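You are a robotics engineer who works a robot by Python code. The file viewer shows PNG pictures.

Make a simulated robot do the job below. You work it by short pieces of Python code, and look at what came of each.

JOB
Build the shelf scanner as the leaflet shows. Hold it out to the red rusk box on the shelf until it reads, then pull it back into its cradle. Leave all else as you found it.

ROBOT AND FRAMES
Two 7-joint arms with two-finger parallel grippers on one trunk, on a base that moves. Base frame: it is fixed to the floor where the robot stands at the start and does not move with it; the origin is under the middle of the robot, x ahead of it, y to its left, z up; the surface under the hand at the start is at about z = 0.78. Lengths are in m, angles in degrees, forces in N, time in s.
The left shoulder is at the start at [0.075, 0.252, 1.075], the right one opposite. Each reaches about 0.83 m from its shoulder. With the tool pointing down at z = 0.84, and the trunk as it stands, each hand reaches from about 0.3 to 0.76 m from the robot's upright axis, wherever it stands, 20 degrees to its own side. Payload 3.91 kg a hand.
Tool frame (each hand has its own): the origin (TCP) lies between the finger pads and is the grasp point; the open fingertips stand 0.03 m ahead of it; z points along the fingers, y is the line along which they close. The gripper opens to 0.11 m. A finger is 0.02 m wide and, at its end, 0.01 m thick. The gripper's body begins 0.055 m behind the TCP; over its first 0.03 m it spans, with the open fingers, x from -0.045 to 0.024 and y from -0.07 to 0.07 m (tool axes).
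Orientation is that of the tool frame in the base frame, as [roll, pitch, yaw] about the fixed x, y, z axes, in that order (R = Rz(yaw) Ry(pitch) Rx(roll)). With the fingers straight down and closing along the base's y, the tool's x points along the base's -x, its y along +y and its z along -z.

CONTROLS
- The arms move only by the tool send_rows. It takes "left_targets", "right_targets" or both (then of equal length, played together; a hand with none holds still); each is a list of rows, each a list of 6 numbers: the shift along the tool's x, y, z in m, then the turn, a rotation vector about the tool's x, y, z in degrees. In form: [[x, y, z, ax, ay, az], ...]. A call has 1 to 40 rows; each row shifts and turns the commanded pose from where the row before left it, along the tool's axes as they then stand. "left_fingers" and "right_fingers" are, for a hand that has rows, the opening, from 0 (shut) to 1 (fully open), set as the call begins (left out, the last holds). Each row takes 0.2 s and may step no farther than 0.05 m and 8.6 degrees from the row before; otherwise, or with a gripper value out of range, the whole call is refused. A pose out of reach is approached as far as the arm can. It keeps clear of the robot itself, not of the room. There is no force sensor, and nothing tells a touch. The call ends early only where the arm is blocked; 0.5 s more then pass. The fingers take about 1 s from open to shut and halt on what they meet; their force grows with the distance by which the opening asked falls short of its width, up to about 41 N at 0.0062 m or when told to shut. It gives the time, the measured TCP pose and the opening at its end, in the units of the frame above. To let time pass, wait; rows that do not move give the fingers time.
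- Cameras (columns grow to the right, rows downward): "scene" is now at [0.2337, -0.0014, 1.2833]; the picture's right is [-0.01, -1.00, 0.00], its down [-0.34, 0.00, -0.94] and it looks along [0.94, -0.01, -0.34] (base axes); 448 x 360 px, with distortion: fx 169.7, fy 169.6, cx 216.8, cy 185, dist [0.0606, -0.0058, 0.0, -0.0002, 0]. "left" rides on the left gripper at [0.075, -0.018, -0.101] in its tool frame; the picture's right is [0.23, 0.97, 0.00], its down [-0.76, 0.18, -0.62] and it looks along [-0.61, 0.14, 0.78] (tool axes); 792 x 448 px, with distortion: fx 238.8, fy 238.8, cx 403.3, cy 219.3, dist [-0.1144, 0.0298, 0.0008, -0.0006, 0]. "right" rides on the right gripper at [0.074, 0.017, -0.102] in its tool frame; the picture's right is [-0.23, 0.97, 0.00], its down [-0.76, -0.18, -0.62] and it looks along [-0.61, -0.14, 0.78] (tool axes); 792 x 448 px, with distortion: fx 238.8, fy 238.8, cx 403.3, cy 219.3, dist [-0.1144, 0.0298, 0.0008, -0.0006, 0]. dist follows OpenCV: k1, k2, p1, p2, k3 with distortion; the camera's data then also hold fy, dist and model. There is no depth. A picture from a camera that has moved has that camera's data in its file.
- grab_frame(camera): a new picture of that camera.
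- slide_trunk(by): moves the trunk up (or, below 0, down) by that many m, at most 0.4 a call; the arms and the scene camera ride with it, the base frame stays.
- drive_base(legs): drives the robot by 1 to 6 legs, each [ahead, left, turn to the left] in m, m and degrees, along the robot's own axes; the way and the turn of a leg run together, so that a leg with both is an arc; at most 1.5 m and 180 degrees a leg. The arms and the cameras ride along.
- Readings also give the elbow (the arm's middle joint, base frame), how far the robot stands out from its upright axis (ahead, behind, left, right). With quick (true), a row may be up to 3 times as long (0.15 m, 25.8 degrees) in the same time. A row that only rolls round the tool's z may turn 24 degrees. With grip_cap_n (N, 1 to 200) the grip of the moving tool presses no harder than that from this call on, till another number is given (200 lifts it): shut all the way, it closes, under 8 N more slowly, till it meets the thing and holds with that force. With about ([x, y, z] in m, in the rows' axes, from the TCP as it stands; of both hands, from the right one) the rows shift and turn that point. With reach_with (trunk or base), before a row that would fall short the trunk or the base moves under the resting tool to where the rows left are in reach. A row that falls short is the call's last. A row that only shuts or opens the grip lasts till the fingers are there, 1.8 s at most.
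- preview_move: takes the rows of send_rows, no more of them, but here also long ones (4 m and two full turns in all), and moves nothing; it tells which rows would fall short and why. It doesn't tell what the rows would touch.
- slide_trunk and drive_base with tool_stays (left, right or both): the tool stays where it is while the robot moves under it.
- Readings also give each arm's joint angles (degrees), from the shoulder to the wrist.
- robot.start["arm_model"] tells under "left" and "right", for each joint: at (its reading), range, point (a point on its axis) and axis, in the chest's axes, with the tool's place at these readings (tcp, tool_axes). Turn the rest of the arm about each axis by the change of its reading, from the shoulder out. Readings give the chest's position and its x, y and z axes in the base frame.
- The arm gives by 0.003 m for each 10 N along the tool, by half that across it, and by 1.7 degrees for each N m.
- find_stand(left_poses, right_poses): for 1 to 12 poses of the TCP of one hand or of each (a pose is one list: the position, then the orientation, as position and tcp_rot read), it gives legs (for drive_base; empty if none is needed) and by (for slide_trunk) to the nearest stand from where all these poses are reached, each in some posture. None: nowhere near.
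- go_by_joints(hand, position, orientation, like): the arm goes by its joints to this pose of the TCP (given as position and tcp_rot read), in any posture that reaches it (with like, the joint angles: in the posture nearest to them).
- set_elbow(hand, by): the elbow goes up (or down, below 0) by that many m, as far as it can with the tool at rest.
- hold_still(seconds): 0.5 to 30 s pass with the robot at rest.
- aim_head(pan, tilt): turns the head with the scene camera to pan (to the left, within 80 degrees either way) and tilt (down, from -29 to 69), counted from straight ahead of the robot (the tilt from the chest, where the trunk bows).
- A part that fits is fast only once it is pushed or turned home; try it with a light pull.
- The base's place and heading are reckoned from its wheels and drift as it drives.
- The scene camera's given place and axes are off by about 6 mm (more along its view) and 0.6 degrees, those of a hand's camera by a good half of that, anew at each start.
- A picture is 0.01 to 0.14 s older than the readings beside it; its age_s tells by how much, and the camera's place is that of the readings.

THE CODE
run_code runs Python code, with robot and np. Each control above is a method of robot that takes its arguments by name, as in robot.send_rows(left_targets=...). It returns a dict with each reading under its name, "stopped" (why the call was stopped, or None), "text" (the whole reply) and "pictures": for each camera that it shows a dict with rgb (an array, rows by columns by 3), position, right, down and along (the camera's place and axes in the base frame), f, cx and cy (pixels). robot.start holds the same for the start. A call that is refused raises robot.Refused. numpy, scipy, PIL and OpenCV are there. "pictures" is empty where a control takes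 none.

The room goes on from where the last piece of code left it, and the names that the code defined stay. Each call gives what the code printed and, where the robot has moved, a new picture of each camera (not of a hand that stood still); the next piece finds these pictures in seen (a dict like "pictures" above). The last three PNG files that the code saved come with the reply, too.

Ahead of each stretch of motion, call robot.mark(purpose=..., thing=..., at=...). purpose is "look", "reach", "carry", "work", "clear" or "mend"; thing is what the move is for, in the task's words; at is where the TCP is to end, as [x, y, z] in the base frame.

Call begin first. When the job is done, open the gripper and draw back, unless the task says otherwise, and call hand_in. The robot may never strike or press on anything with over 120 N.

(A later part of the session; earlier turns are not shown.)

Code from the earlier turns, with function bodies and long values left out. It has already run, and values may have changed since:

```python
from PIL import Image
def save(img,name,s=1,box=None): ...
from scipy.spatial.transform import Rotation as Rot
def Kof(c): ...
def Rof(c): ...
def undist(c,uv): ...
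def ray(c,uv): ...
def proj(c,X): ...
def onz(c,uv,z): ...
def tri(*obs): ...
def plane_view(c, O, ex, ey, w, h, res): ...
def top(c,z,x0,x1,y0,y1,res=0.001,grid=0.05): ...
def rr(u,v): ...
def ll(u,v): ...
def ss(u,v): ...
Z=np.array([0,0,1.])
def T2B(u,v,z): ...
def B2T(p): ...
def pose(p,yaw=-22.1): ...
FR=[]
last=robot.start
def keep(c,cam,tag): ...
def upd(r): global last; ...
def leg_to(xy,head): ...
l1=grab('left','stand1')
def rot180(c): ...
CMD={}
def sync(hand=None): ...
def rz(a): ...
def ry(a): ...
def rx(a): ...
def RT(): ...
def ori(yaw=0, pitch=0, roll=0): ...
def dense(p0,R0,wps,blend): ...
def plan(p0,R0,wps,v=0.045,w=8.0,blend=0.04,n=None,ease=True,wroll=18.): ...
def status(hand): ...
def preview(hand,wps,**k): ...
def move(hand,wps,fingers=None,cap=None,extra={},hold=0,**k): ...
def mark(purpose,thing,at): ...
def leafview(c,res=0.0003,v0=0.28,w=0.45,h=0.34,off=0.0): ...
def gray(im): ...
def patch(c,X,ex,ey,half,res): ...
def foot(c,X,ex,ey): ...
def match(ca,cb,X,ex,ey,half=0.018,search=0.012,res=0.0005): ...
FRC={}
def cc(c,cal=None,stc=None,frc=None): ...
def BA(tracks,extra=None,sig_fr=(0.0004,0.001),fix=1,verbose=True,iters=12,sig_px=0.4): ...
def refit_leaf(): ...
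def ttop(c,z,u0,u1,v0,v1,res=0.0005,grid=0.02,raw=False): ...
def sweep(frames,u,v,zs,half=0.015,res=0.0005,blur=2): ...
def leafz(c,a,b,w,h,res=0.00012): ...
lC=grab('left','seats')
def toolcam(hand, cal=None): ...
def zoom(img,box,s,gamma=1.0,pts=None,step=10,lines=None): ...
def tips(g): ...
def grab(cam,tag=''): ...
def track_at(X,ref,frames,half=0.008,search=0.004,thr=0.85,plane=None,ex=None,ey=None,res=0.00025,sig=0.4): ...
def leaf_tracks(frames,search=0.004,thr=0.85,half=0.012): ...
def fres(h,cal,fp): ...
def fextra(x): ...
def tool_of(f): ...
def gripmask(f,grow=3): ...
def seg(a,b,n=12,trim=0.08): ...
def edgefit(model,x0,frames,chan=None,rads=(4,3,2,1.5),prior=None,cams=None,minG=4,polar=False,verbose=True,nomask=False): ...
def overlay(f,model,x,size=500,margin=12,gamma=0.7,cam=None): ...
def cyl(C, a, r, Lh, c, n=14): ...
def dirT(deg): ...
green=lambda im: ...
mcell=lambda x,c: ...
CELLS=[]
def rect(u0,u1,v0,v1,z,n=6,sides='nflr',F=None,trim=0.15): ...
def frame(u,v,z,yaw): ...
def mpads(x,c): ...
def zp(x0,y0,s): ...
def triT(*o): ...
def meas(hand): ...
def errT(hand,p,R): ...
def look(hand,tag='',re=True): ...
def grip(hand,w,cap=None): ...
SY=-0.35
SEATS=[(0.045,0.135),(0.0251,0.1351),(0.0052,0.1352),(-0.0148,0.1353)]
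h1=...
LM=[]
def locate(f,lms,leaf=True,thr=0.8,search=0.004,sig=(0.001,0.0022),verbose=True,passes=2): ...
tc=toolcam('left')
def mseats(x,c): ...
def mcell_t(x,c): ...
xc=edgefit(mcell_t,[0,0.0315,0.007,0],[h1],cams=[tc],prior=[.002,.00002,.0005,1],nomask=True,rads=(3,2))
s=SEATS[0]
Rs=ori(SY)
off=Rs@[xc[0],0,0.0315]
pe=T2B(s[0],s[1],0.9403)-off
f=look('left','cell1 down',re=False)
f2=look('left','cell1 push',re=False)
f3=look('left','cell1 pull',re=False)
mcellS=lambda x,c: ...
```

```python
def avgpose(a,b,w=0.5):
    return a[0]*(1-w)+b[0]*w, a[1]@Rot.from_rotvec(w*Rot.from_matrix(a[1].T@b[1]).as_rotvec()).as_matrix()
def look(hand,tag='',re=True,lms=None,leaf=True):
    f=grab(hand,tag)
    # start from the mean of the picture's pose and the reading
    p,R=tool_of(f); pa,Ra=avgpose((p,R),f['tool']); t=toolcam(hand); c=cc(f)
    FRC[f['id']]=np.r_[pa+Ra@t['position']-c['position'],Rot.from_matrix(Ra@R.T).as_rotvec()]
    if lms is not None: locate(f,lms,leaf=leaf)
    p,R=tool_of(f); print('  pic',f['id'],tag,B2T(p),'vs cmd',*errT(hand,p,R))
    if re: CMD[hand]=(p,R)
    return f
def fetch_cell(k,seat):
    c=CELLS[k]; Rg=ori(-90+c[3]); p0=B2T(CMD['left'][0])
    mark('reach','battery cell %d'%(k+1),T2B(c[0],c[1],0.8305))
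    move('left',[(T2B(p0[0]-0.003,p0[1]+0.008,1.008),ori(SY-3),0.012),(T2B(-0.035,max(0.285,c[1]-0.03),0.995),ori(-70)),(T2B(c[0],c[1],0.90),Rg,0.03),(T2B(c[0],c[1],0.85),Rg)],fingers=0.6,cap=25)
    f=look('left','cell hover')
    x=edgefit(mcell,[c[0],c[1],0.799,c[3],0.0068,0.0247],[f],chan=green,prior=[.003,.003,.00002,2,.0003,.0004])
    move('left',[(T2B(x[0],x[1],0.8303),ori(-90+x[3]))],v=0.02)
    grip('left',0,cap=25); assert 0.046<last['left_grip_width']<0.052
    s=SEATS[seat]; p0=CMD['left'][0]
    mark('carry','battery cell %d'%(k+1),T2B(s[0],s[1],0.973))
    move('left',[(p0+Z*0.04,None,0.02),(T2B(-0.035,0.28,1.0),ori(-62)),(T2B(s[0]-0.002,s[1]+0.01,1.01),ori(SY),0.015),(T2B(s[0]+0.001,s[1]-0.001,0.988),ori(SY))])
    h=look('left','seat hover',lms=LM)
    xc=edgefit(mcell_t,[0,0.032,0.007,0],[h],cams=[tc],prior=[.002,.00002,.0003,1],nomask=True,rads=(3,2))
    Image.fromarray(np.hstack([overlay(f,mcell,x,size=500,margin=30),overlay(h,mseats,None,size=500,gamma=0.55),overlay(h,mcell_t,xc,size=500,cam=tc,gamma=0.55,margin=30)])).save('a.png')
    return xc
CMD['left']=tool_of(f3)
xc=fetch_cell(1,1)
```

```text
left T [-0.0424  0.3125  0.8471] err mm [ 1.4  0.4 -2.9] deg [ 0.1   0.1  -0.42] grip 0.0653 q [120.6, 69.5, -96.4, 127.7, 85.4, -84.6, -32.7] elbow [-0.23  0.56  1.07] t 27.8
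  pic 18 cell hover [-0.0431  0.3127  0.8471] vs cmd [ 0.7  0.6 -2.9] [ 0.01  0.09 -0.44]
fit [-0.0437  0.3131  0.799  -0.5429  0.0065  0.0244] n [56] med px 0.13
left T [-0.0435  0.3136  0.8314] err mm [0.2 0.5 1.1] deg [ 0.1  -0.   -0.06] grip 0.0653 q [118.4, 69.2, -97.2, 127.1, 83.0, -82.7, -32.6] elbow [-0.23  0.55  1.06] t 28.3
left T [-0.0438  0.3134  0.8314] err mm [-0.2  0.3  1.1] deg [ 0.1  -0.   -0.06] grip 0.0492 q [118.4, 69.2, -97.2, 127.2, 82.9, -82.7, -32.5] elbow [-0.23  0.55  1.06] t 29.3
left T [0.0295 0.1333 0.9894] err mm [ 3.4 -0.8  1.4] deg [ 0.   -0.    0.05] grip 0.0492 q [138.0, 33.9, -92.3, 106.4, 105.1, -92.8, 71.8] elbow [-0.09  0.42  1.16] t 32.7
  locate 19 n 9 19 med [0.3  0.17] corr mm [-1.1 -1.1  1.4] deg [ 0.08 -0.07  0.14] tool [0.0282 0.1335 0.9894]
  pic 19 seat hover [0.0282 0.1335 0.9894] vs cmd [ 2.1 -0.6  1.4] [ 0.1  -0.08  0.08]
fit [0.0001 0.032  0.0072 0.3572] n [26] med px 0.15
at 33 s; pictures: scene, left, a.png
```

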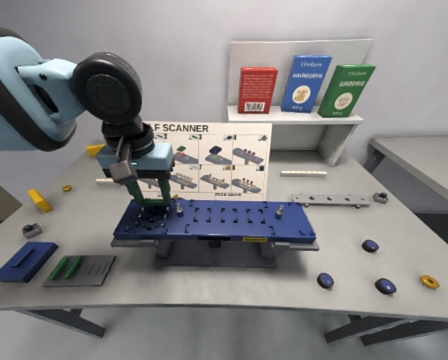

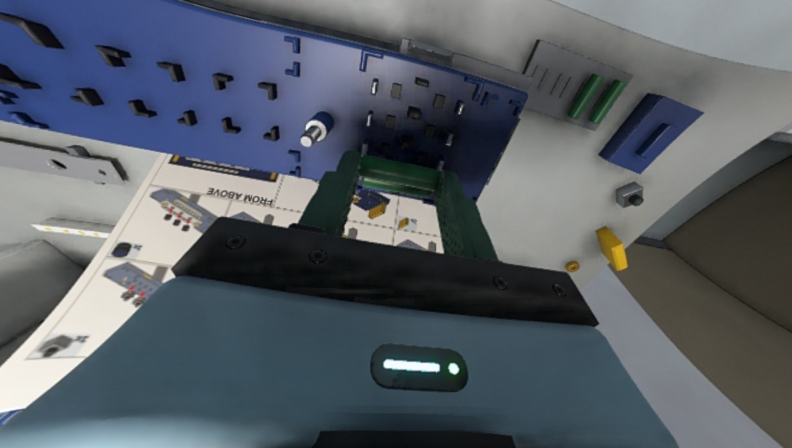

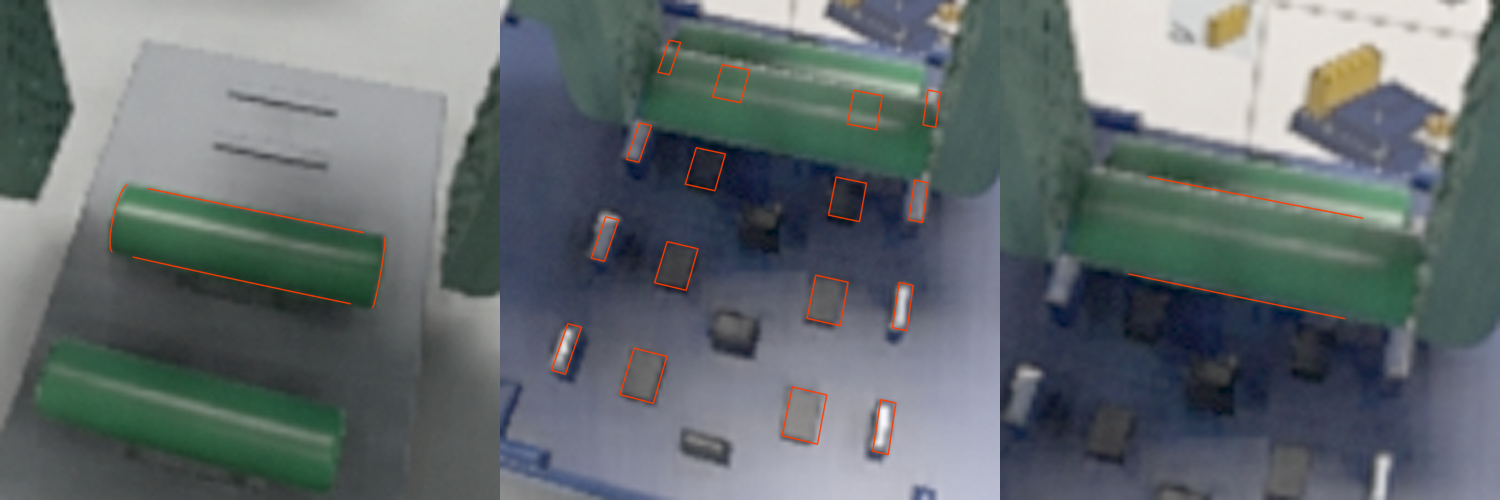

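```python
def seat_cell(k,seat,xc):
    s=SEATS[seat]; Rs=ori(SY); off=Rs@[xc[0]-0.0006,0,0.033]
    pe=T2B(s[0],s[1],0.9403)-off
    mark('work','push battery cell %d home'%(k+1),pe)
    move('left',[(pe+Z*0.009,Rs,0.002),(pe-Z*0.0045,Rs)],v=0.006,hold=1)
    f=look('left','pushed',re=False,lms=LM)
    return f
def light_pull(hand,w,up=0.012,relieve=0.0045,cap=1.5,thing=''):
    p,R=CMD[hand]; ax=-R[:,2]
    mark('clear','light pull and let go of '+thing,p+ax*(relieve+up))
    n=int(np.ceil(up/0.004))
    rows=[[0,0,-relieve,0,0,0],[0]*6]+[[0,0,-up/n,0,0,0]]*n
    upd(robot.send_rows(**{hand+'_targets':[[float(a) for a in q] for q in rows],hand+'_fingers':(w-0.004)/0.11,'grip_cap_n':cap}))
    CMD[hand]=(p+ax*(relieve+up),R); status(hand)
f=seat_cell(1,1,xc)
if abs(B2T(tool_of(f)[0])[2]-0.974)<0.0015:
    light_pull('left',0.0495,thing='battery cell 2')
    f3=look('left','pulled',lms=LM)
    Image.fromarray(overlay(f3,lambda x,c:sum([mcellS([*SEATS[i],0.9403,SY,0.007,0.025],c) for i in range(4)],[]),None,size=750,gamma=0.55)).save('a.png')
```

```text
left T [0.0238 0.1352 0.9727] err mm [-0.8  0.1  3.9] deg [-0.   -0.3  -0.05] grip 0.0492 q [136.6, 34.8, -93.9, 108.8, 103.2, -90.6, 72.7] elbow [-0.09  0.42  1.15] t 34.2
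  locate 20 n 8 14 med [0.34 0.16] corr mm [ 0.  -0.7  1.6] deg [ 0.09 -0.06  0.07] tool [0.0242 0.1354 0.9733]
  pic 20 pushed [0.0242 0.1354 0.9733] vs cmd [-0.3  0.3  4.5] [ 0.06 -0.32 -0.03]
left T [0.0237 0.1356 0.9853] err mm [-0.8  0.5 -0. ] deg [-0.1   0.2  -0.05] grip 0.0496 q [137.5, 34.7, -92.9, 107.9, 104.8, -92.0, 72.4] elbow [-0.09  0.42  1.16] t 35.5
  locate 21 n 8 15 med [0.38 0.22] corr mm [ 1.1 -0.5  1.8] deg [ 0.14  0.02 -0.01] tool [0.0244 0.1358 0.9853]
  pic 21 pulled [0.0244 0.1358 0.9853] vs cmd [-0.2  0.7 -0. ] [ 0.08  0.17 -0.11]
at 36 s; pictures: scene, left, a.png
```

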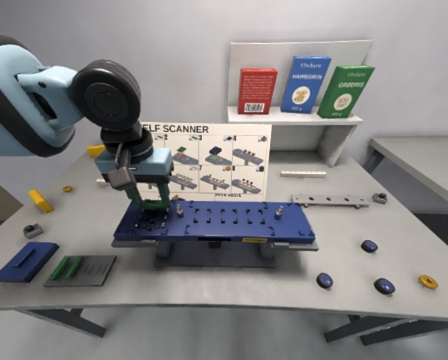

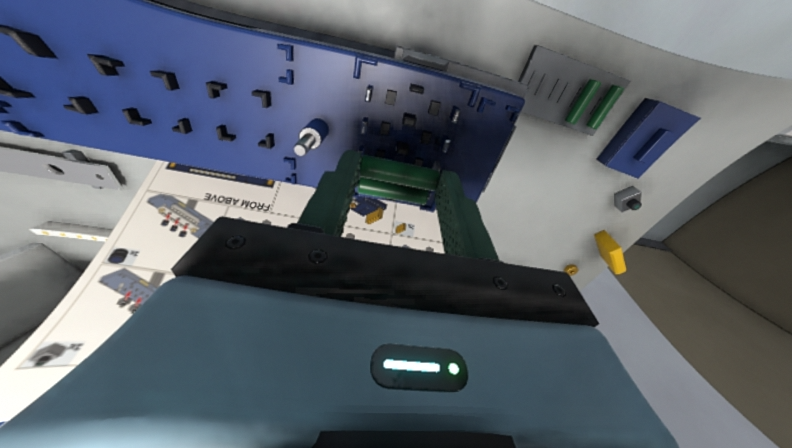

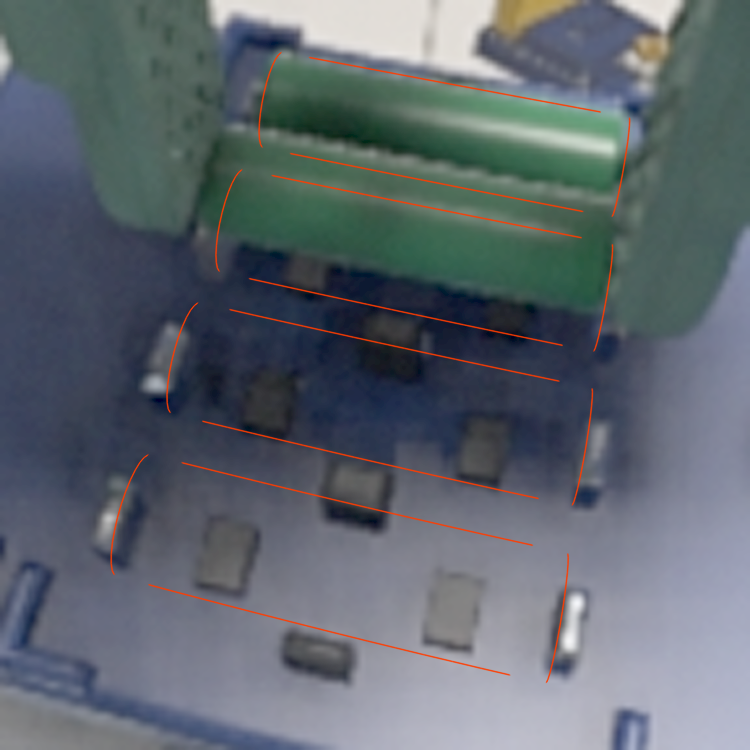

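```python
xc=edgefit(mcell_t,[0,0.033,0.007,0],[f3],cams=[tc],prior=[.002,.00002,.0003,1],nomask=True,rads=(3,2))
s=SEATS[1]; Rs=ori(SY); pe=T2B(s[0],s[1],0.9403)-Rs@[xc[0],0,0.033]
mark('mend','push battery cell 2 home',pe)
move('left',[(pe+Z*0.007,Rs,0.002),(pe-Z*0.0065,Rs)],v=0.005,hold=2,fingers=0,cap=30)
f=look('left','pushed',re=False,lms=LM)
print(edgefit(mcell_t,xc,[f],cams=[tc],prior=[.002,.00002,.0003,1],nomask=True,rads=(3,2)))
mall=lambda x,c:sum([mcellS([*SEATS[i],0.9403,SY,0.007,0.025],c) for i in range(4)],[])
Image.fromarray(overlay(f,mall,None,size=750,gamma=0.55)).save('a.png')
```

```text
fit [-0.0005  0.033   0.0072  0.1502] n [28] med px 0.13
left T [0.0257 0.135  0.9716] err mm [ 1.1 -0.1  4.8] deg [ 0.1  -0.5  -0.05] grip 0.0489 q [136.1, 34.8, -93.4, 108.8, 102.7, -90.7, 73.0] elbow [-0.09  0.42  1.15] t 37.2
  locate 22 n 8 14 med [0.38 0.22] corr mm [1.8 0.3 2. ] deg [0.13 0.05 0.01] tool [0.0249 0.1346 0.9723]
  pic 22 pushed [0.0249 0.1346 0.9723] vs cmd [ 0.3 -0.5  5.5] [ 0.04 -0.51 -0.1 ]
fit [-0.0009  0.033   0.0073  0.1478] n [28] med px 0.16
[-0.0009  0.033   0.0073  0.1478]
at 37 s; pictures: scene, left, a.png
```

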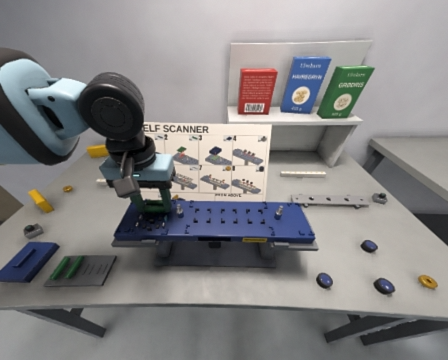

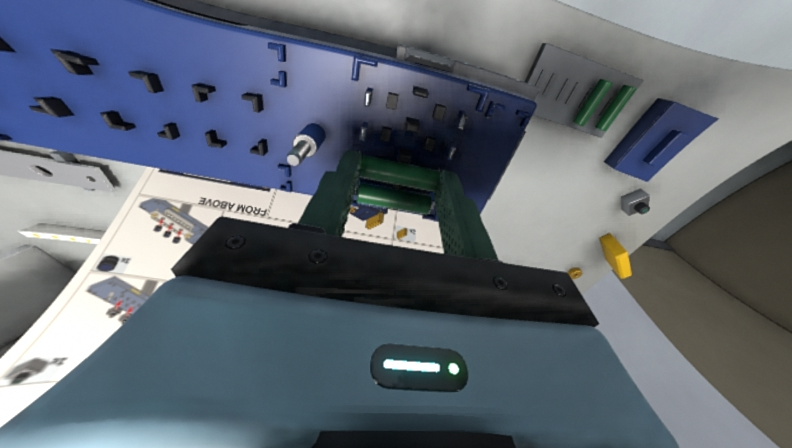

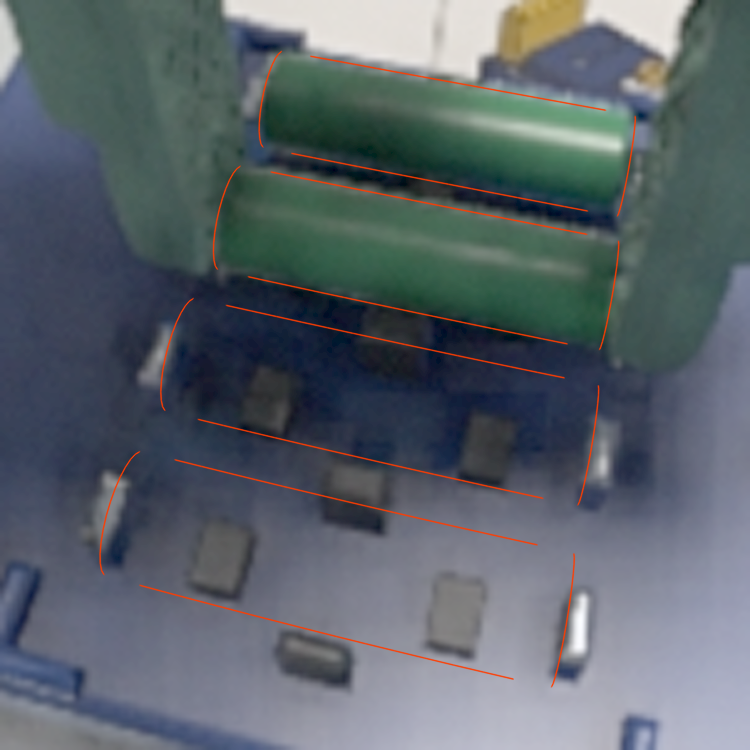

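```python
def light_pull(hand,w,up=0.011,relieve=0.0045,cap=1.5,thing=''):
    p,R=CMD[hand]; ax=-R[:,2]
    mark('clear','light pull and let go of '+thing,p+ax*(relieve+up))
    move(hand,[(p+ax*relieve,None)],fingers=(w-0.004)/0.11,cap=cap,v=0.007,hold=1)
    move(hand,[(p+ax*(relieve+up),None)],v=0.005)
light_pull('left',0.0495,thing='battery cell 2')
f3=look('left','pulled',lms=LM)
Image.fromarray(overlay(f3,mall,None,size=750,gamma=0.55)).save('a.png')
```

```text
left T [0.0235 0.1355 0.9722] err mm [-1.1  0.4  0.9] deg [ 0.2  -0.5  -0.05] grip 0.0498 q [136.2, 34.8, -93.4, 109.2, 102.7, -90.8, 73.2] elbow [-0.09  0.42  1.15] t 37.9
left T [0.0246 0.135  0.9829] err mm [ 0.  -0.1  0.6] deg [-0.1  -0.3  -0.05] grip 0.0461 q [136.8, 34.8, -92.5, 108.3, 103.9, -91.8, 72.8] elbow [-0.09  0.42  1.16] t 39.2
  locate 23 n 8 15 med [0.28 0.14] corr mm [ 1.1 -0.8  1.8] deg [ 0.08  0.01 -0.04] tool [0.0247 0.1354 0.9823]
  pic 23 pulled [0.0247 0.1354 0.9823] vs cmd [0.1 0.3 0. ] [-0.26 -0.35 -0.05]
at 39 s; pictures: scene, left, a.png
```

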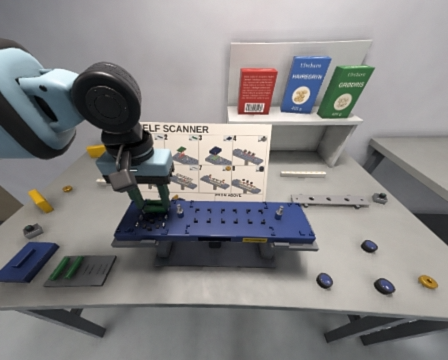

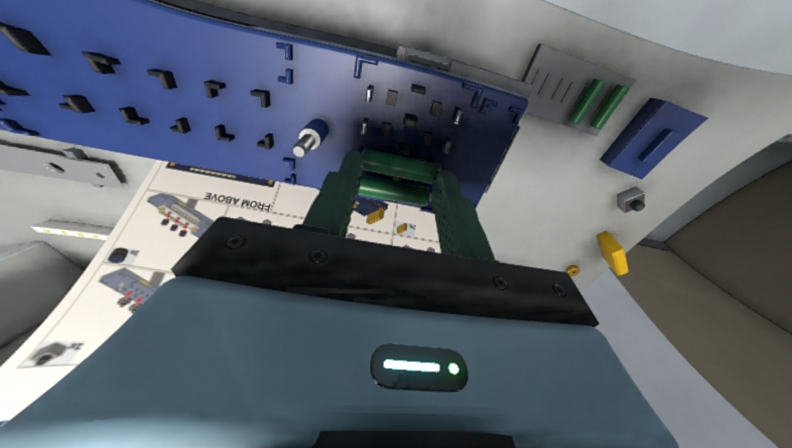

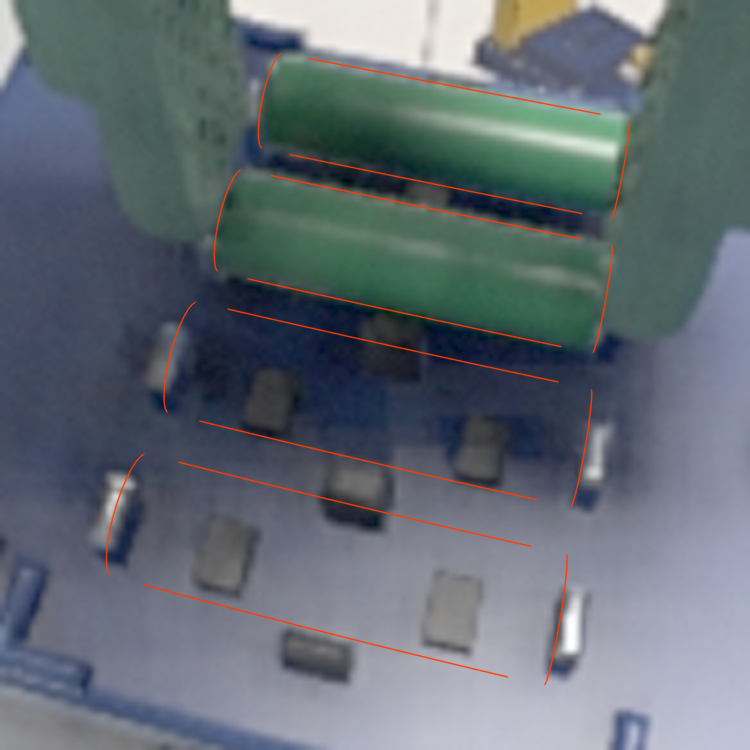

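```python
xc=fetch_cell(2,2)
```

```text
left T [-0.0444  0.3444  0.8502] err mm [-3.5  0.2  0.2] deg [0.01 0.3  0.29] grip 0.0657 q [116.3, 74.1, -92.4, 126.0, 85.1, -85.2, -39.7] elbow [-0.26  0.56  1.07] t 42.7
  pic 24 cell hover [-0.0447  0.3447  0.8494] vs cmd [-3.8  0.5 -0.6] [-0.08  0.37  0.3 ]
fit [-0.0414  0.3462  0.799  -2.5018  0.0065  0.0246] n [56] med px 0.17
left T [-0.0403  0.3441  0.8308] err mm [ 1.1 -2.1  0.5] deg [ 0.19 -0.21 -0.2 ] grip 0.0657 q [114.1, 73.5, -93.3, 125.1, 82.3, -83.0, -41.0] elbow [-0.25  0.56  1.06] t 43.3
left T [-0.0404  0.3442  0.831 ] err mm [ 1.  -2.   0.7] deg [ 0.19 -0.21 -0.2 ] grip 0.0489 q [114.1, 73.5, -93.3, 125.1, 82.3, -83.0, -41.0] elbow [-0.25  0.57  1.06] t 44.2
left T [0.006  0.1315 0.9889] err mm [-0.2 -2.7  0.9] deg [ 0.2  -0.2  -0.05] grip 0.0489 q [134.7, 35.1, -88.7, 111.4, 103.5, -94.5, 76.2] elbow [-0.09  0.42  1.15] t 47.6
  locate 25 n 6 12 med [0.28 0.14] corr mm [0.8 0.2 1.1] deg [-0.01  0.06 -0.04] tool [0.0079 0.1326 0.988 ]
  pic 25 seat hover [0.0079 0.1326 0.988 ] vs cmd [ 1.7 -1.6 -0. ] [ 0.19 -0.1  -0.15]
fit [-0.0003  0.032   0.0073  2.2967] n [26] med px 0.36
at 48 s; pictures: scene, left, a.png
```

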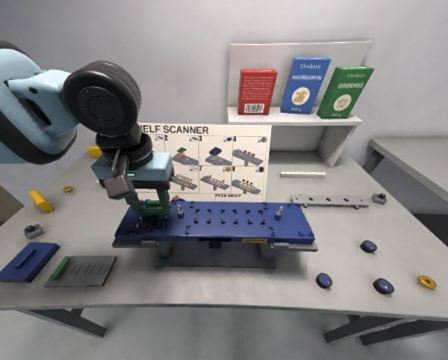

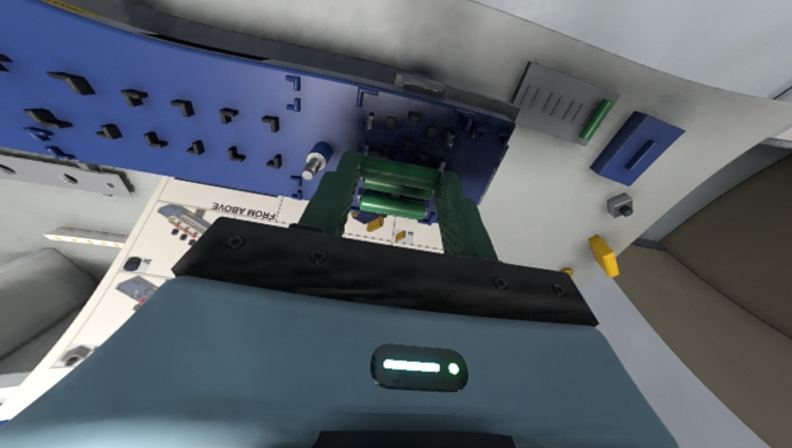

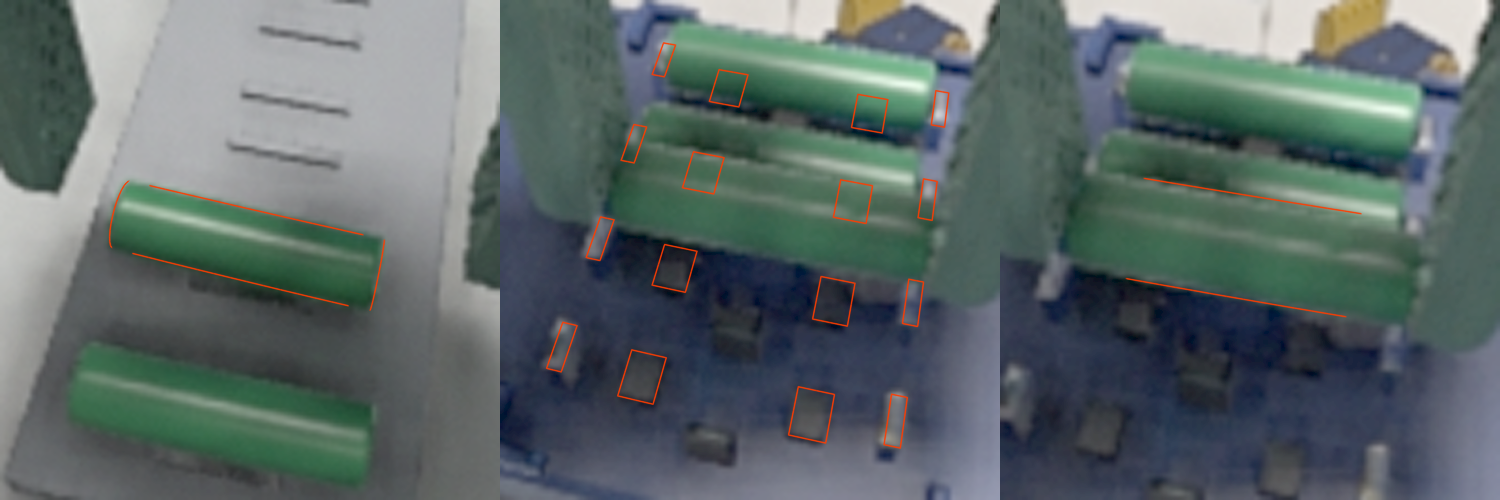

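```python
h=FR[-1]
for k in (0,1):
    m=lambda x,c:[mcell_t(x,c)[k]]
    print(edgefit(m,[0,0.032,0.007,0],[h],cams=[tc],prior=[.002,.00002,.00002,4],nomask=True,rads=(2.5,2,1.5),chan=green if k==0 else None))
    print(edgefit(m,[0,0.032,0.007,0],[h],cams=[tc],prior=[.002,.00002,.00002,4],nomask=True,rads=(2.5,2,1.5),chan=green if k==1 else None))
Image.fromarray(np.vstack([zoom(FR[i],(335,135,465,205),10,0.5,step=0,lines=[proj(tc,l) for l in mcell_t([0,0.032,0.007,0],tc)])[::-1,::-1] for i in (19,25)])).save('a.png')
```

```text
fit [0.0007 0.032  0.007  2.0716] n [8] med px 0.13
[0.0007 0.032  0.007  2.0716]
fit [-0.0007  0.032   0.007   3.2256] n [14] med px 0.26
[-0.0007  0.032   0.007   3.2256]
fit [0.0002 0.032  0.007  0.8183] n [12] med px 0.11
[0.0002 0.032  0.007  0.8183]
fit [-0.0004  0.032   0.007   1.9911] n [14] med px 0.14
[-0.0004  0.032   0.007   1.9911]
at 48 s; pictures: a.png
```

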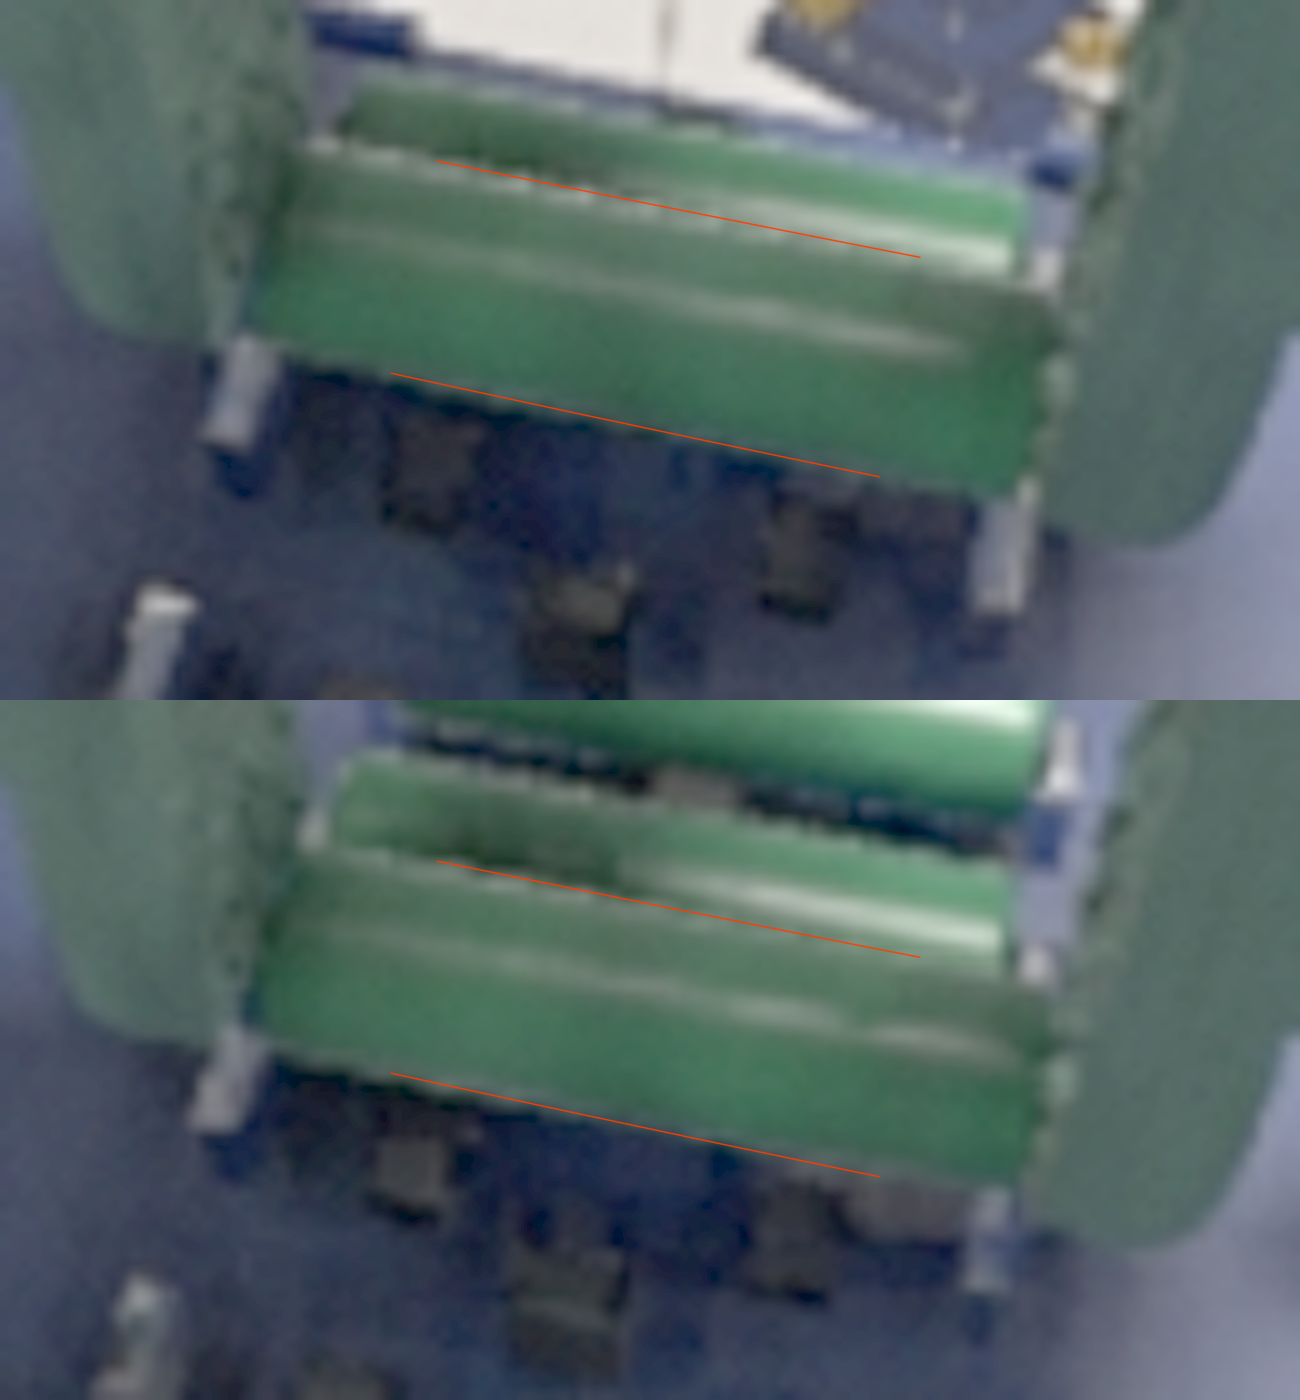

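```python
def seat_cell(k,seat,x0,dyaw=0):
    s=SEATS[seat]; Rs=ori(SY+dyaw); pe=T2B(s[0],s[1],0.9403)-Rs@[x0,0,0.0325]
    mark('work','push battery cell %d home'%(k+1),pe)
    move('left',[(pe+Z*0.009,Rs,0.002),(pe-Z*0.0065,Rs)],v=0.006,hold=2,fingers=0,cap=30)
    f=look('left','pushed',re=False,lms=LM)
    z=B2T(tool_of(f)[0])[2]
    if 0.970<z<0.9745:
        light_pull('left',0.0495,thing='battery cell %d'%(k+1),relieve=0.005)
        f=look('left','pulled',lms=LM)
    Image.fromarray(overlay(f,mall,None,size=750,gamma=0.55)).save('a.png')
seat_cell(2,2,-0.0003,-1.3)
```

```text
left T [0.0046 0.1341 0.9729] err mm [-0.3 -1.1  6.6] deg [ 0.19 -0.31 -0.05] grip 0.0489 q [132.9, 35.9, -89.3, 113.1, 101.4, -93.2, 75.5] elbow [-0.09  0.43  1.14] t 49.2
  locate 26 n 6 5 med [0.38 0.17] corr mm [1.8 0.1 0.4] deg [ 0.06 -0.   -0.11] tool [0.005  0.1347 0.9721]
  pic 26 pushed [0.005  0.1347 0.9721] vs cmd [ 0.1 -0.5  5.8] [ 0.13 -0.47 -0.12]
left T [0.0046 0.1346 0.9726] err mm [-0.3 -0.6  1.3] deg [-0.    0.    0.05] grip 0.0497 q [132.8, 36.1, -89.2, 113.1, 101.8, -93.3, 75.3] elbow [-0.09  0.43  1.14] t 49.8
left T [0.0043 0.1349 0.9833] err mm [-0.6 -0.3  1. ] deg [0.   0.1  0.05] grip 0.0457 q [133.7, 35.8, -88.4, 112.3, 102.9, -94.4, 75.1] elbow [-0.09  0.43  1.14] t 51.2
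  locate 27 n 6 4 med [0.44 0.2 ] corr mm [ 2.6 -0.3  0.5] deg [ 0.12  0.02 -0.02] tool [0.0057 0.1349 0.9822]
  pic 27 pulled [0.0057 0.1349 0.9822] vs cmd [ 0.8 -0.4 -0.1] [-0.01  0.09  0.09]
at 51 s; pictures: scene, left, a.png
```

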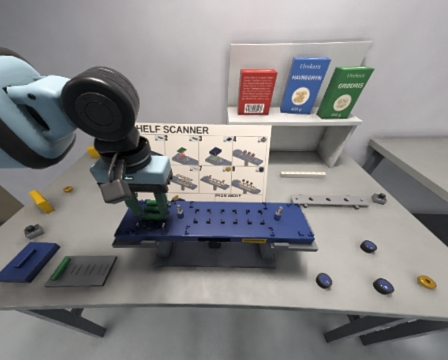

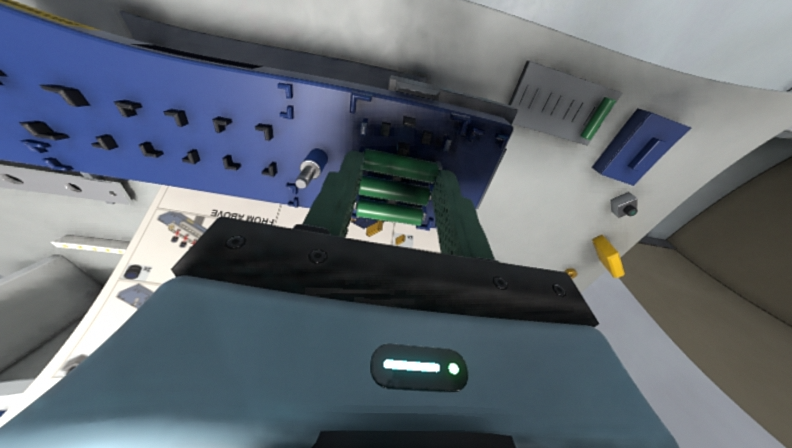

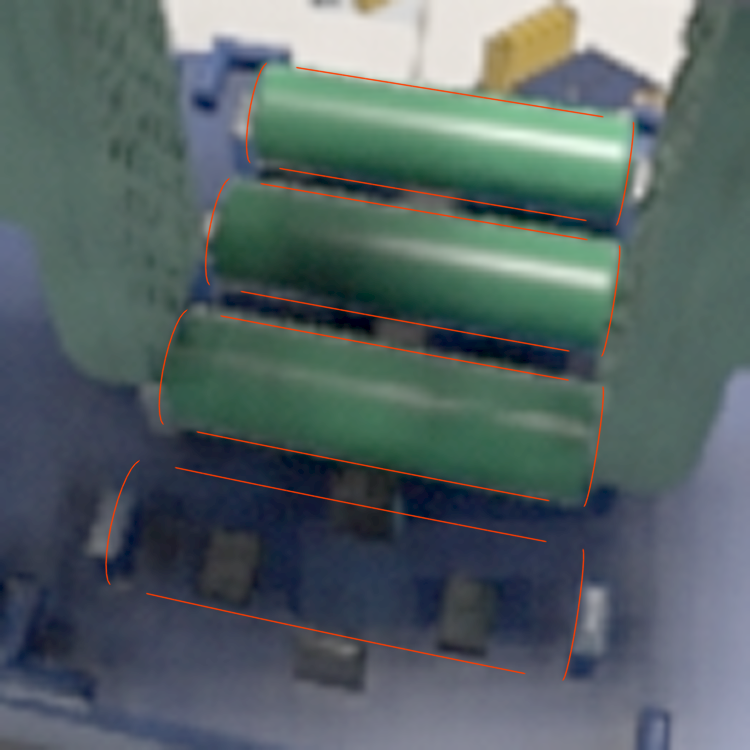

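```python
xc=fetch_cell(3,3)
h=FR[-1]
Image.fromarray(np.vstack([zoom(FR[i],(335,135,465,205),10,0.5,step=0,lines=[proj(tc,l) for l in mcell_t([0,0.032,0.007,0],tc)])[::-1,::-1] for i in (h['id'],)])).save('b.png')
```

```text
left T [-0.0457  0.3749  0.8474] err mm [-2.4 -0.2 -2.6] deg [-0.3  -0.1  -0.05] grip 0.0656 q [112.1, 78.4, -88.4, 124.3, 84.6, -84.9, -44.6] elbow [-0.28  0.57  1.07] t 54.4
  pic 28 cell hover [-0.0456  0.3748  0.8474] vs cmd [-2.3 -0.3 -2.6] [-0.3  -0.04 -0.13]
fit [-0.0438  0.377   0.799  -0.8229  0.0065  0.0244] n [56] med px 0.21
left T [-0.0424  0.3751  0.8314] err mm [ 1.4 -1.9  1.1] deg [ 0.2  -0.2   0.12] grip 0.0656 q [110.9, 78.1, -88.4, 123.6, 83.1, -84.0, -45.3] elbow [-0.28  0.57  1.06] t 55.0
left T [-0.0425  0.3748  0.8313] err mm [ 1.2 -2.2  1. ] deg [ 0.2  -0.1   0.02] grip 0.0491 q [110.9, 78.1, -88.4, 123.7, 83.1, -84.0, -45.3] elbow [-0.28  0.57  1.06] t 56.2
left T [-0.0117  0.1344  0.9906] err mm [2.1 0.1 2.6] deg [ 0.1   0.1  -0.05] grip 0.0491 q [134.0, 36.2, -85.0, 115.1, 104.4, -96.9, 79.4] elbow [-0.09  0.42  1.14] t 59.7
  locate 29 n 5 3 med [0.27 0.19] corr mm [ 1.4 -0.5  0.2] deg [0.08 0.03 0.1 ] tool [-0.0106  0.1337  0.9895]
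  pic 29 seat hover [-0.0106  0.1337  0.9895] vs cmd [ 3.2 -0.6  1.5] [ 0.1   0.05 -0.12]
fit [ 0.0002  0.032   0.007  -0.4103] n [27] med px 0.21
at 60 s; pictures: scene, left, a.png, b.png
```

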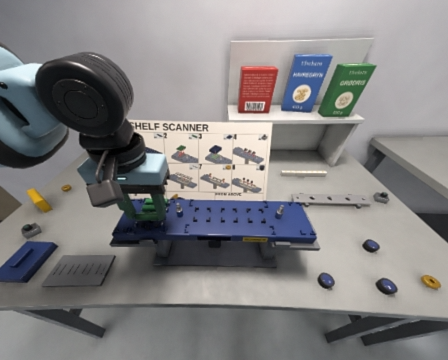

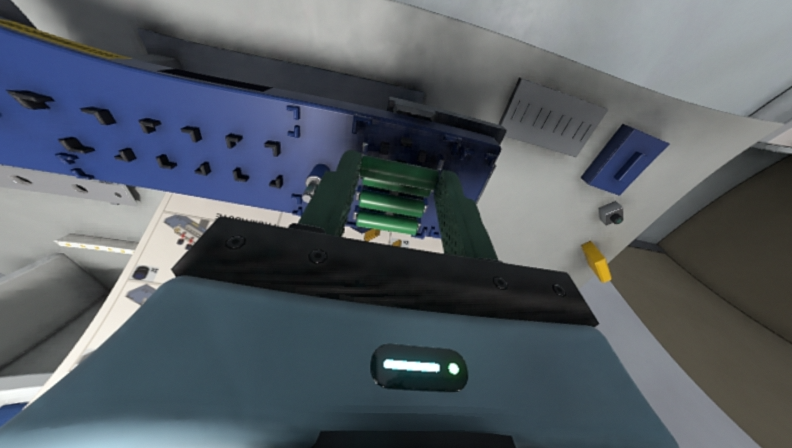

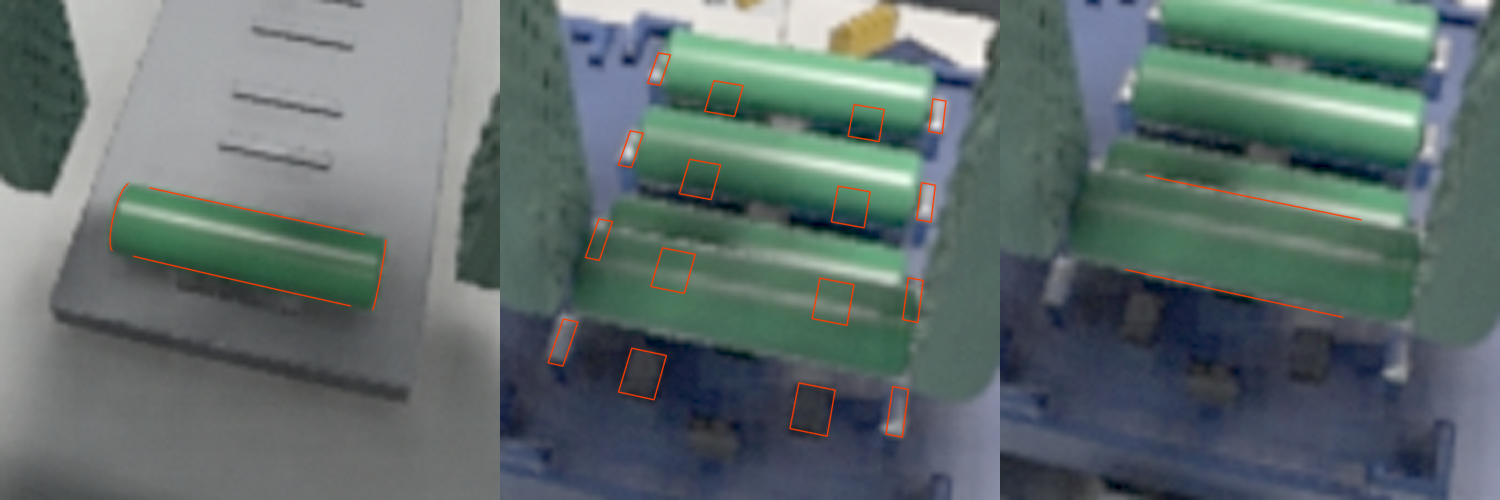

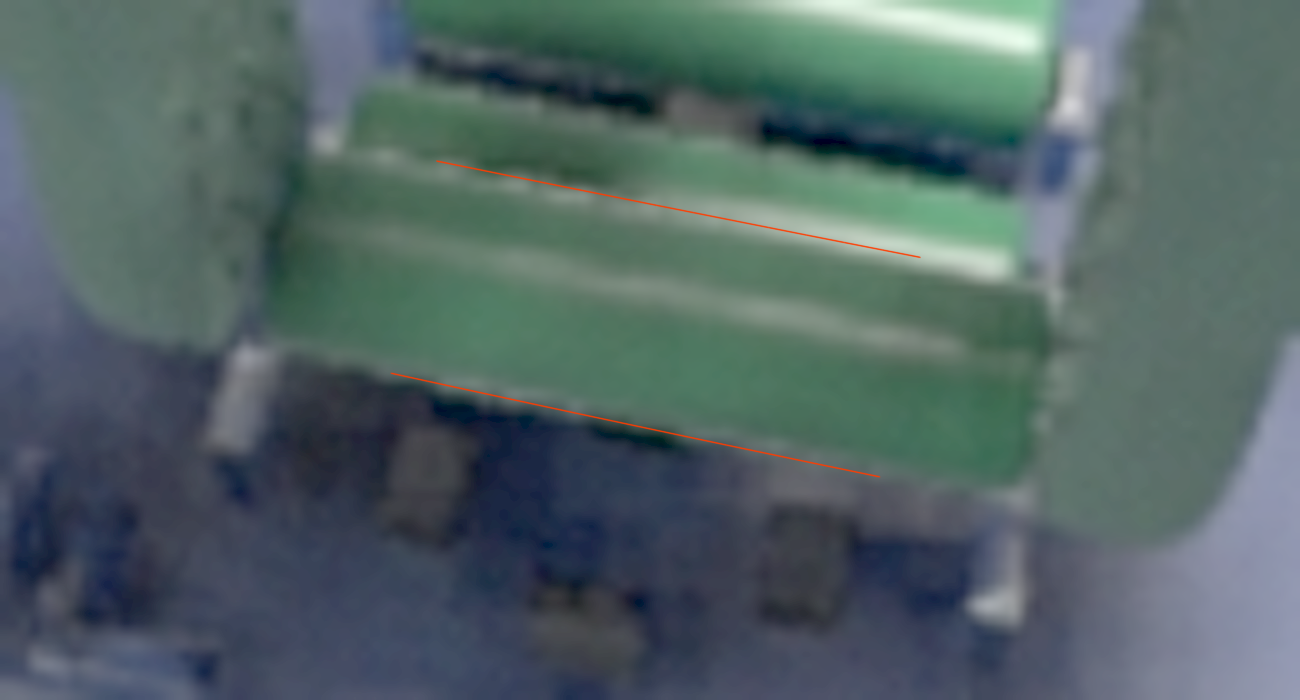

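```python
seat_cell(3,3,-0.0004,0)
def boxedges(F,hu,hv,z0,z1,c,n=10,inner=True,bottom=True):
    # visible edges of an upright box in frame F
    O=F(0,0,0); a=F(1,0,0)-O; b=F(0,1,0)-O; e=F(0,0,1)-O; d=c['position']-O; d=np.array([d@a,d@b,d@e])
    vis={'n':d[0]<-hu,'f':d[0]>hu,'r':d[1]<-hv,'l':d[1]>hv}
    o=[]
    for s in 'nflr':
        if not vis[s] or inner: o+=rect(-hu,hu,-hv,hv,z1,n,s,F,0.1)
        if vis[s] and bottom: o+=rect(-hu,hu,-hv,hv,z0,n,s,F,0.1)
    for s,t,x,y in(('n','l',-hu,hv),('n','r',-hu,-hv),('f','l',hu,hv),('f','r',hu,-hv)):
        if vis[s]!=vis[t]: o.append(seg(F(x,y,z0),F(x,y,z1),max(3,n//2),0.2))
    return o
class Fix:
    # freezes which edges are visible at the first guess
    pass
def mcover(x,c):
    F=frame(x[0],x[1],x[2],x[3]); return boxedges(F,x[4],x[5],0,x[6],c)
fr=[FR[i] for i in (14,19,23,29,lC['id'],l1['id'])]
xcov=edgefit(mcover,[-0.022,0.462,0.783,-1.5,0.045,0.035,0.022],fr,prior=[.005,.005,.004,3,.004,.004,.004],rads=(5,4,3,2,1.5))
Image.fromarray(np.vstack([np.hstack([overlay(f,mcover,xcov,size=480,gamma=0.6) for f in fr[i:i+3]]) for i in(0,3)])).save('b.png')
```

```text
left T [-0.0162  0.1344  0.9731] err mm [-1.  -0.9  6.8] deg [ 0.1  -0.3   0.35] grip 0.0491 q [132.2, 37.0, -85.8, 117.3, 102.2, -95.5, 80.7] elbow [-0.09  0.43  1.13] t 61.4
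  locate 30 n 5 3 med [0.36 0.15] corr mm [ 1.2 -0.6  0.2] deg [ 0.04  0.03 -0.07] tool [-0.0152  0.1351  0.9724]
  pic 30 pushed [-0.0152  0.1351  0.9724] vs cmd [-0.  -0.2  6.1] [ 0.13 -0.24  0.38]
left T [-0.0166  0.1347  0.9728] err mm [-1.4 -0.6  1.5] deg [-0.1  -0.3   0.35] grip 0.0493 q [132.2, 37.3, -85.7, 117.6, 102.2, -95.3, 80.8] elbow [-0.1   0.43  1.13] t 61.9
left T [-0.0163  0.1351  0.9824] err mm [-1.1 -0.2  0.1] deg [ 0.2  -0.2   0.45] grip 0.0498 q [133.1, 36.7, -85.0, 116.8, 103.3, -96.6, 80.8] elbow [-0.09  0.43  1.13] t 63.0
  locate 31 n 5 3 med [0.36 0.17] corr mm [ 1.1 -0.8 -0.1] deg [ 0.06  0.05 -0.05] tool [-0.0153  0.1352  0.9823]
  pic 31 pulled [-0.0153  0.1352  0.9823] vs cmd [-0.1 -0.1  0. ] [ 0.4  -0.2   0.36]
Traceback (most recent call last):
  File "code39", line 20, in <module>
    xcov=edgefit(mcover,[-0.022,0.462,0.783,-1.5,0.045,0.035,0.022],fr,prior=[.005,.005,.004,3,.004,.004,.004],rads=(5,4,3,2,1.5))
  File "code20", line 55, in edgefit
    so=least_squares(res,x,loss='soft_l1' if rad>2 else 'cauchy',f_scale=1.5,x_scale=np.array(prior) if prior is not None else 'jac'); x=so.x
  File "code20", line 52, in res
    q=np.concatenate([proj(c,l) for l in model(x,c)]); o.append(np.nan_to_num(((q-d[0])*d[1]).sum(1))[d[2]]/0.3)
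                                                                                ~^~~~~
ValueError: operands could not be broadcast together with shapes (60,2) (70,2)
at 63 s; pictures: scene, left, a.png
```

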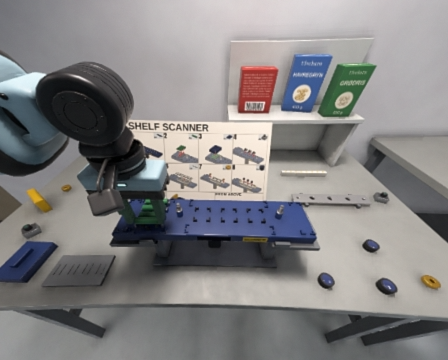

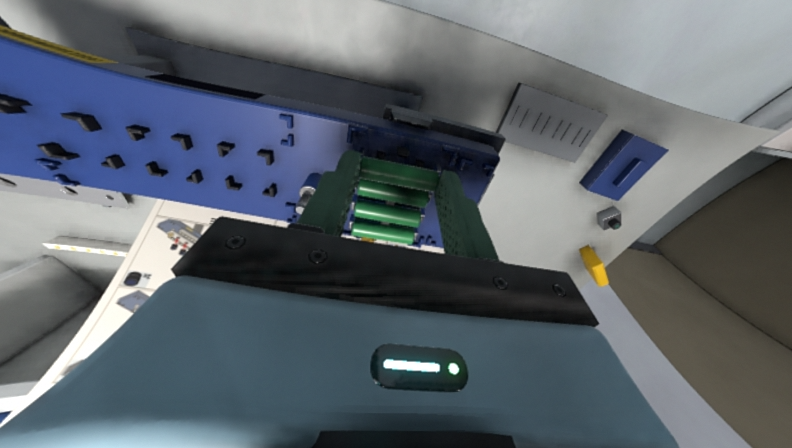

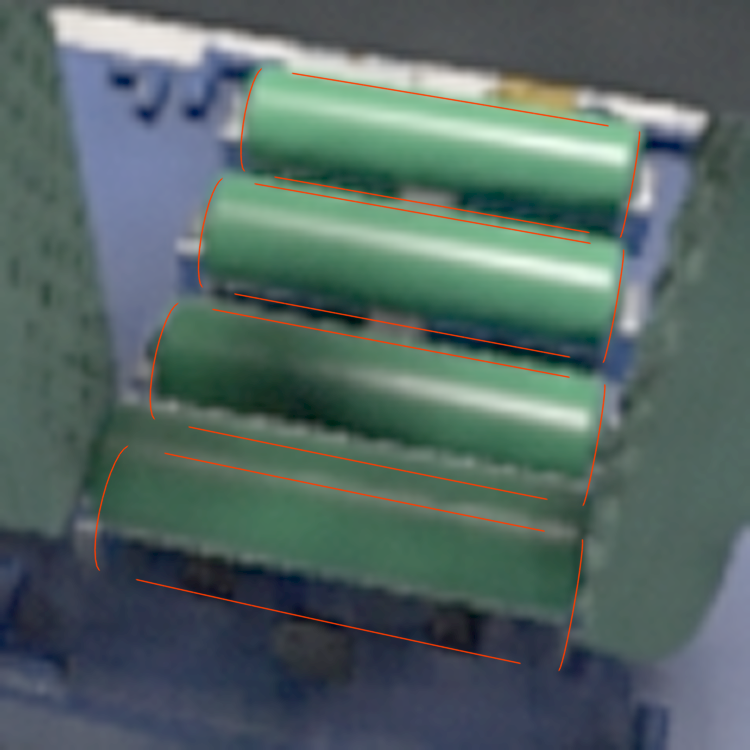

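```python
def light_pull(hand,w,up=0.011,relieve=0.005,cap=1.5,thing='',gain=0.0005):
    p,R=CMD[hand]; ax=-R[:,2]; w0=last[hand+'_grip_width']
    mark('clear','light pull and let go of '+thing,p+ax*(relieve+up))
    move(hand,[(p+ax*relieve,None)],fingers=max(w-0.004,0)/0.11,cap=cap,v=0.007,hold=2)
    if last[hand+'_grip_width']<w0+gain:
        move(hand,[(p+ax*relieve,None)],hold=1)
    move(hand,[(p+ax*(relieve+up),None)],v=0.005)
f3=FR[31]
xc=edgefit(mcell_t,[0,0.0325,0.007,0],[f3],cams=[tc],prior=[.002,.00002,.0003,1],nomask=True,rads=(3,2))
s=SEATS[3]; Rs=ori(SY-0.3); pe=T2B(s[0],s[1],0.9403)-Rs@[xc[0],0,0.0325]
mark('mend','push battery cell 4 home',pe)
move('left',[(pe+Z*0.007,Rs,0.002),(pe-Z*0.007,Rs)],v=0.005,hold=2,fingers=0,cap=30)
f=look('left','pushed',re=False,lms=LM)
light_pull('left',0.0495,thing='battery cell 4',relieve=0.0055)
f3=look('left','pulled',lms=LM)
Image.fromarray(np.hstack([overlay(q,mall,None,size=750,gamma=0.55) for q in(f,f3)])).save('a.png')
```

```text
fit [-0.0012  0.0325  0.0073  0.5157] n [28] med px 0.16
left T [-0.017   0.1351  0.9707] err mm [-0.9 -0.2  4.9] deg [-0.2  -0.3  -0.05] grip 0.0488 q [131.7, 37.3, -85.3, 117.7, 101.9, -95.5, 80.2] elbow [-0.1   0.43  1.12] t 64.5
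  locate 32 n 5 2 med [0.39 0.23] corr mm [ 2.2 -0.3  0.6] deg [ 0.12  0.06 -0.04] tool [-0.0155  0.1349  0.9705]
  pic 32 pushed [-0.0155  0.1349  0.9705] vs cmd [ 0.5 -0.4  4.7] [-0.24 -0.36 -0.16]
left T [-0.017   0.1351  0.9709] err mm [-0.9 -0.2 -0.4] deg [-0.3   0.2  -0.05] grip 0.0496 q [132.4, 37.3, -86.2, 117.4, 102.7, -94.9, 79.9] elbow [-0.09  0.43  1.13] t 65.6
left T [-0.0166  0.1357  0.9817] err mm [-0.5  0.4 -0.6] deg [-0.3   0.1  -0.05] grip 0.0496 q [133.3, 37.1, -85.3, 116.8, 104.0, -95.9, 79.7] elbow [-0.09  0.43  1.13] t 66.8
  locate 33 n 5 2 med [0.37 0.29] corr mm [3.9 0.2 0.5] deg [ 0.06  0.03 -0.18] tool [-0.0146  0.1352  0.9821]
  pic 33 pulled [-0.0146  0.1352  0.9821] vs cmd [ 1.4 -0.1 -0.2] [-0.25  0.23 -0.26]
at 67 s; pictures: scene, a.png
```

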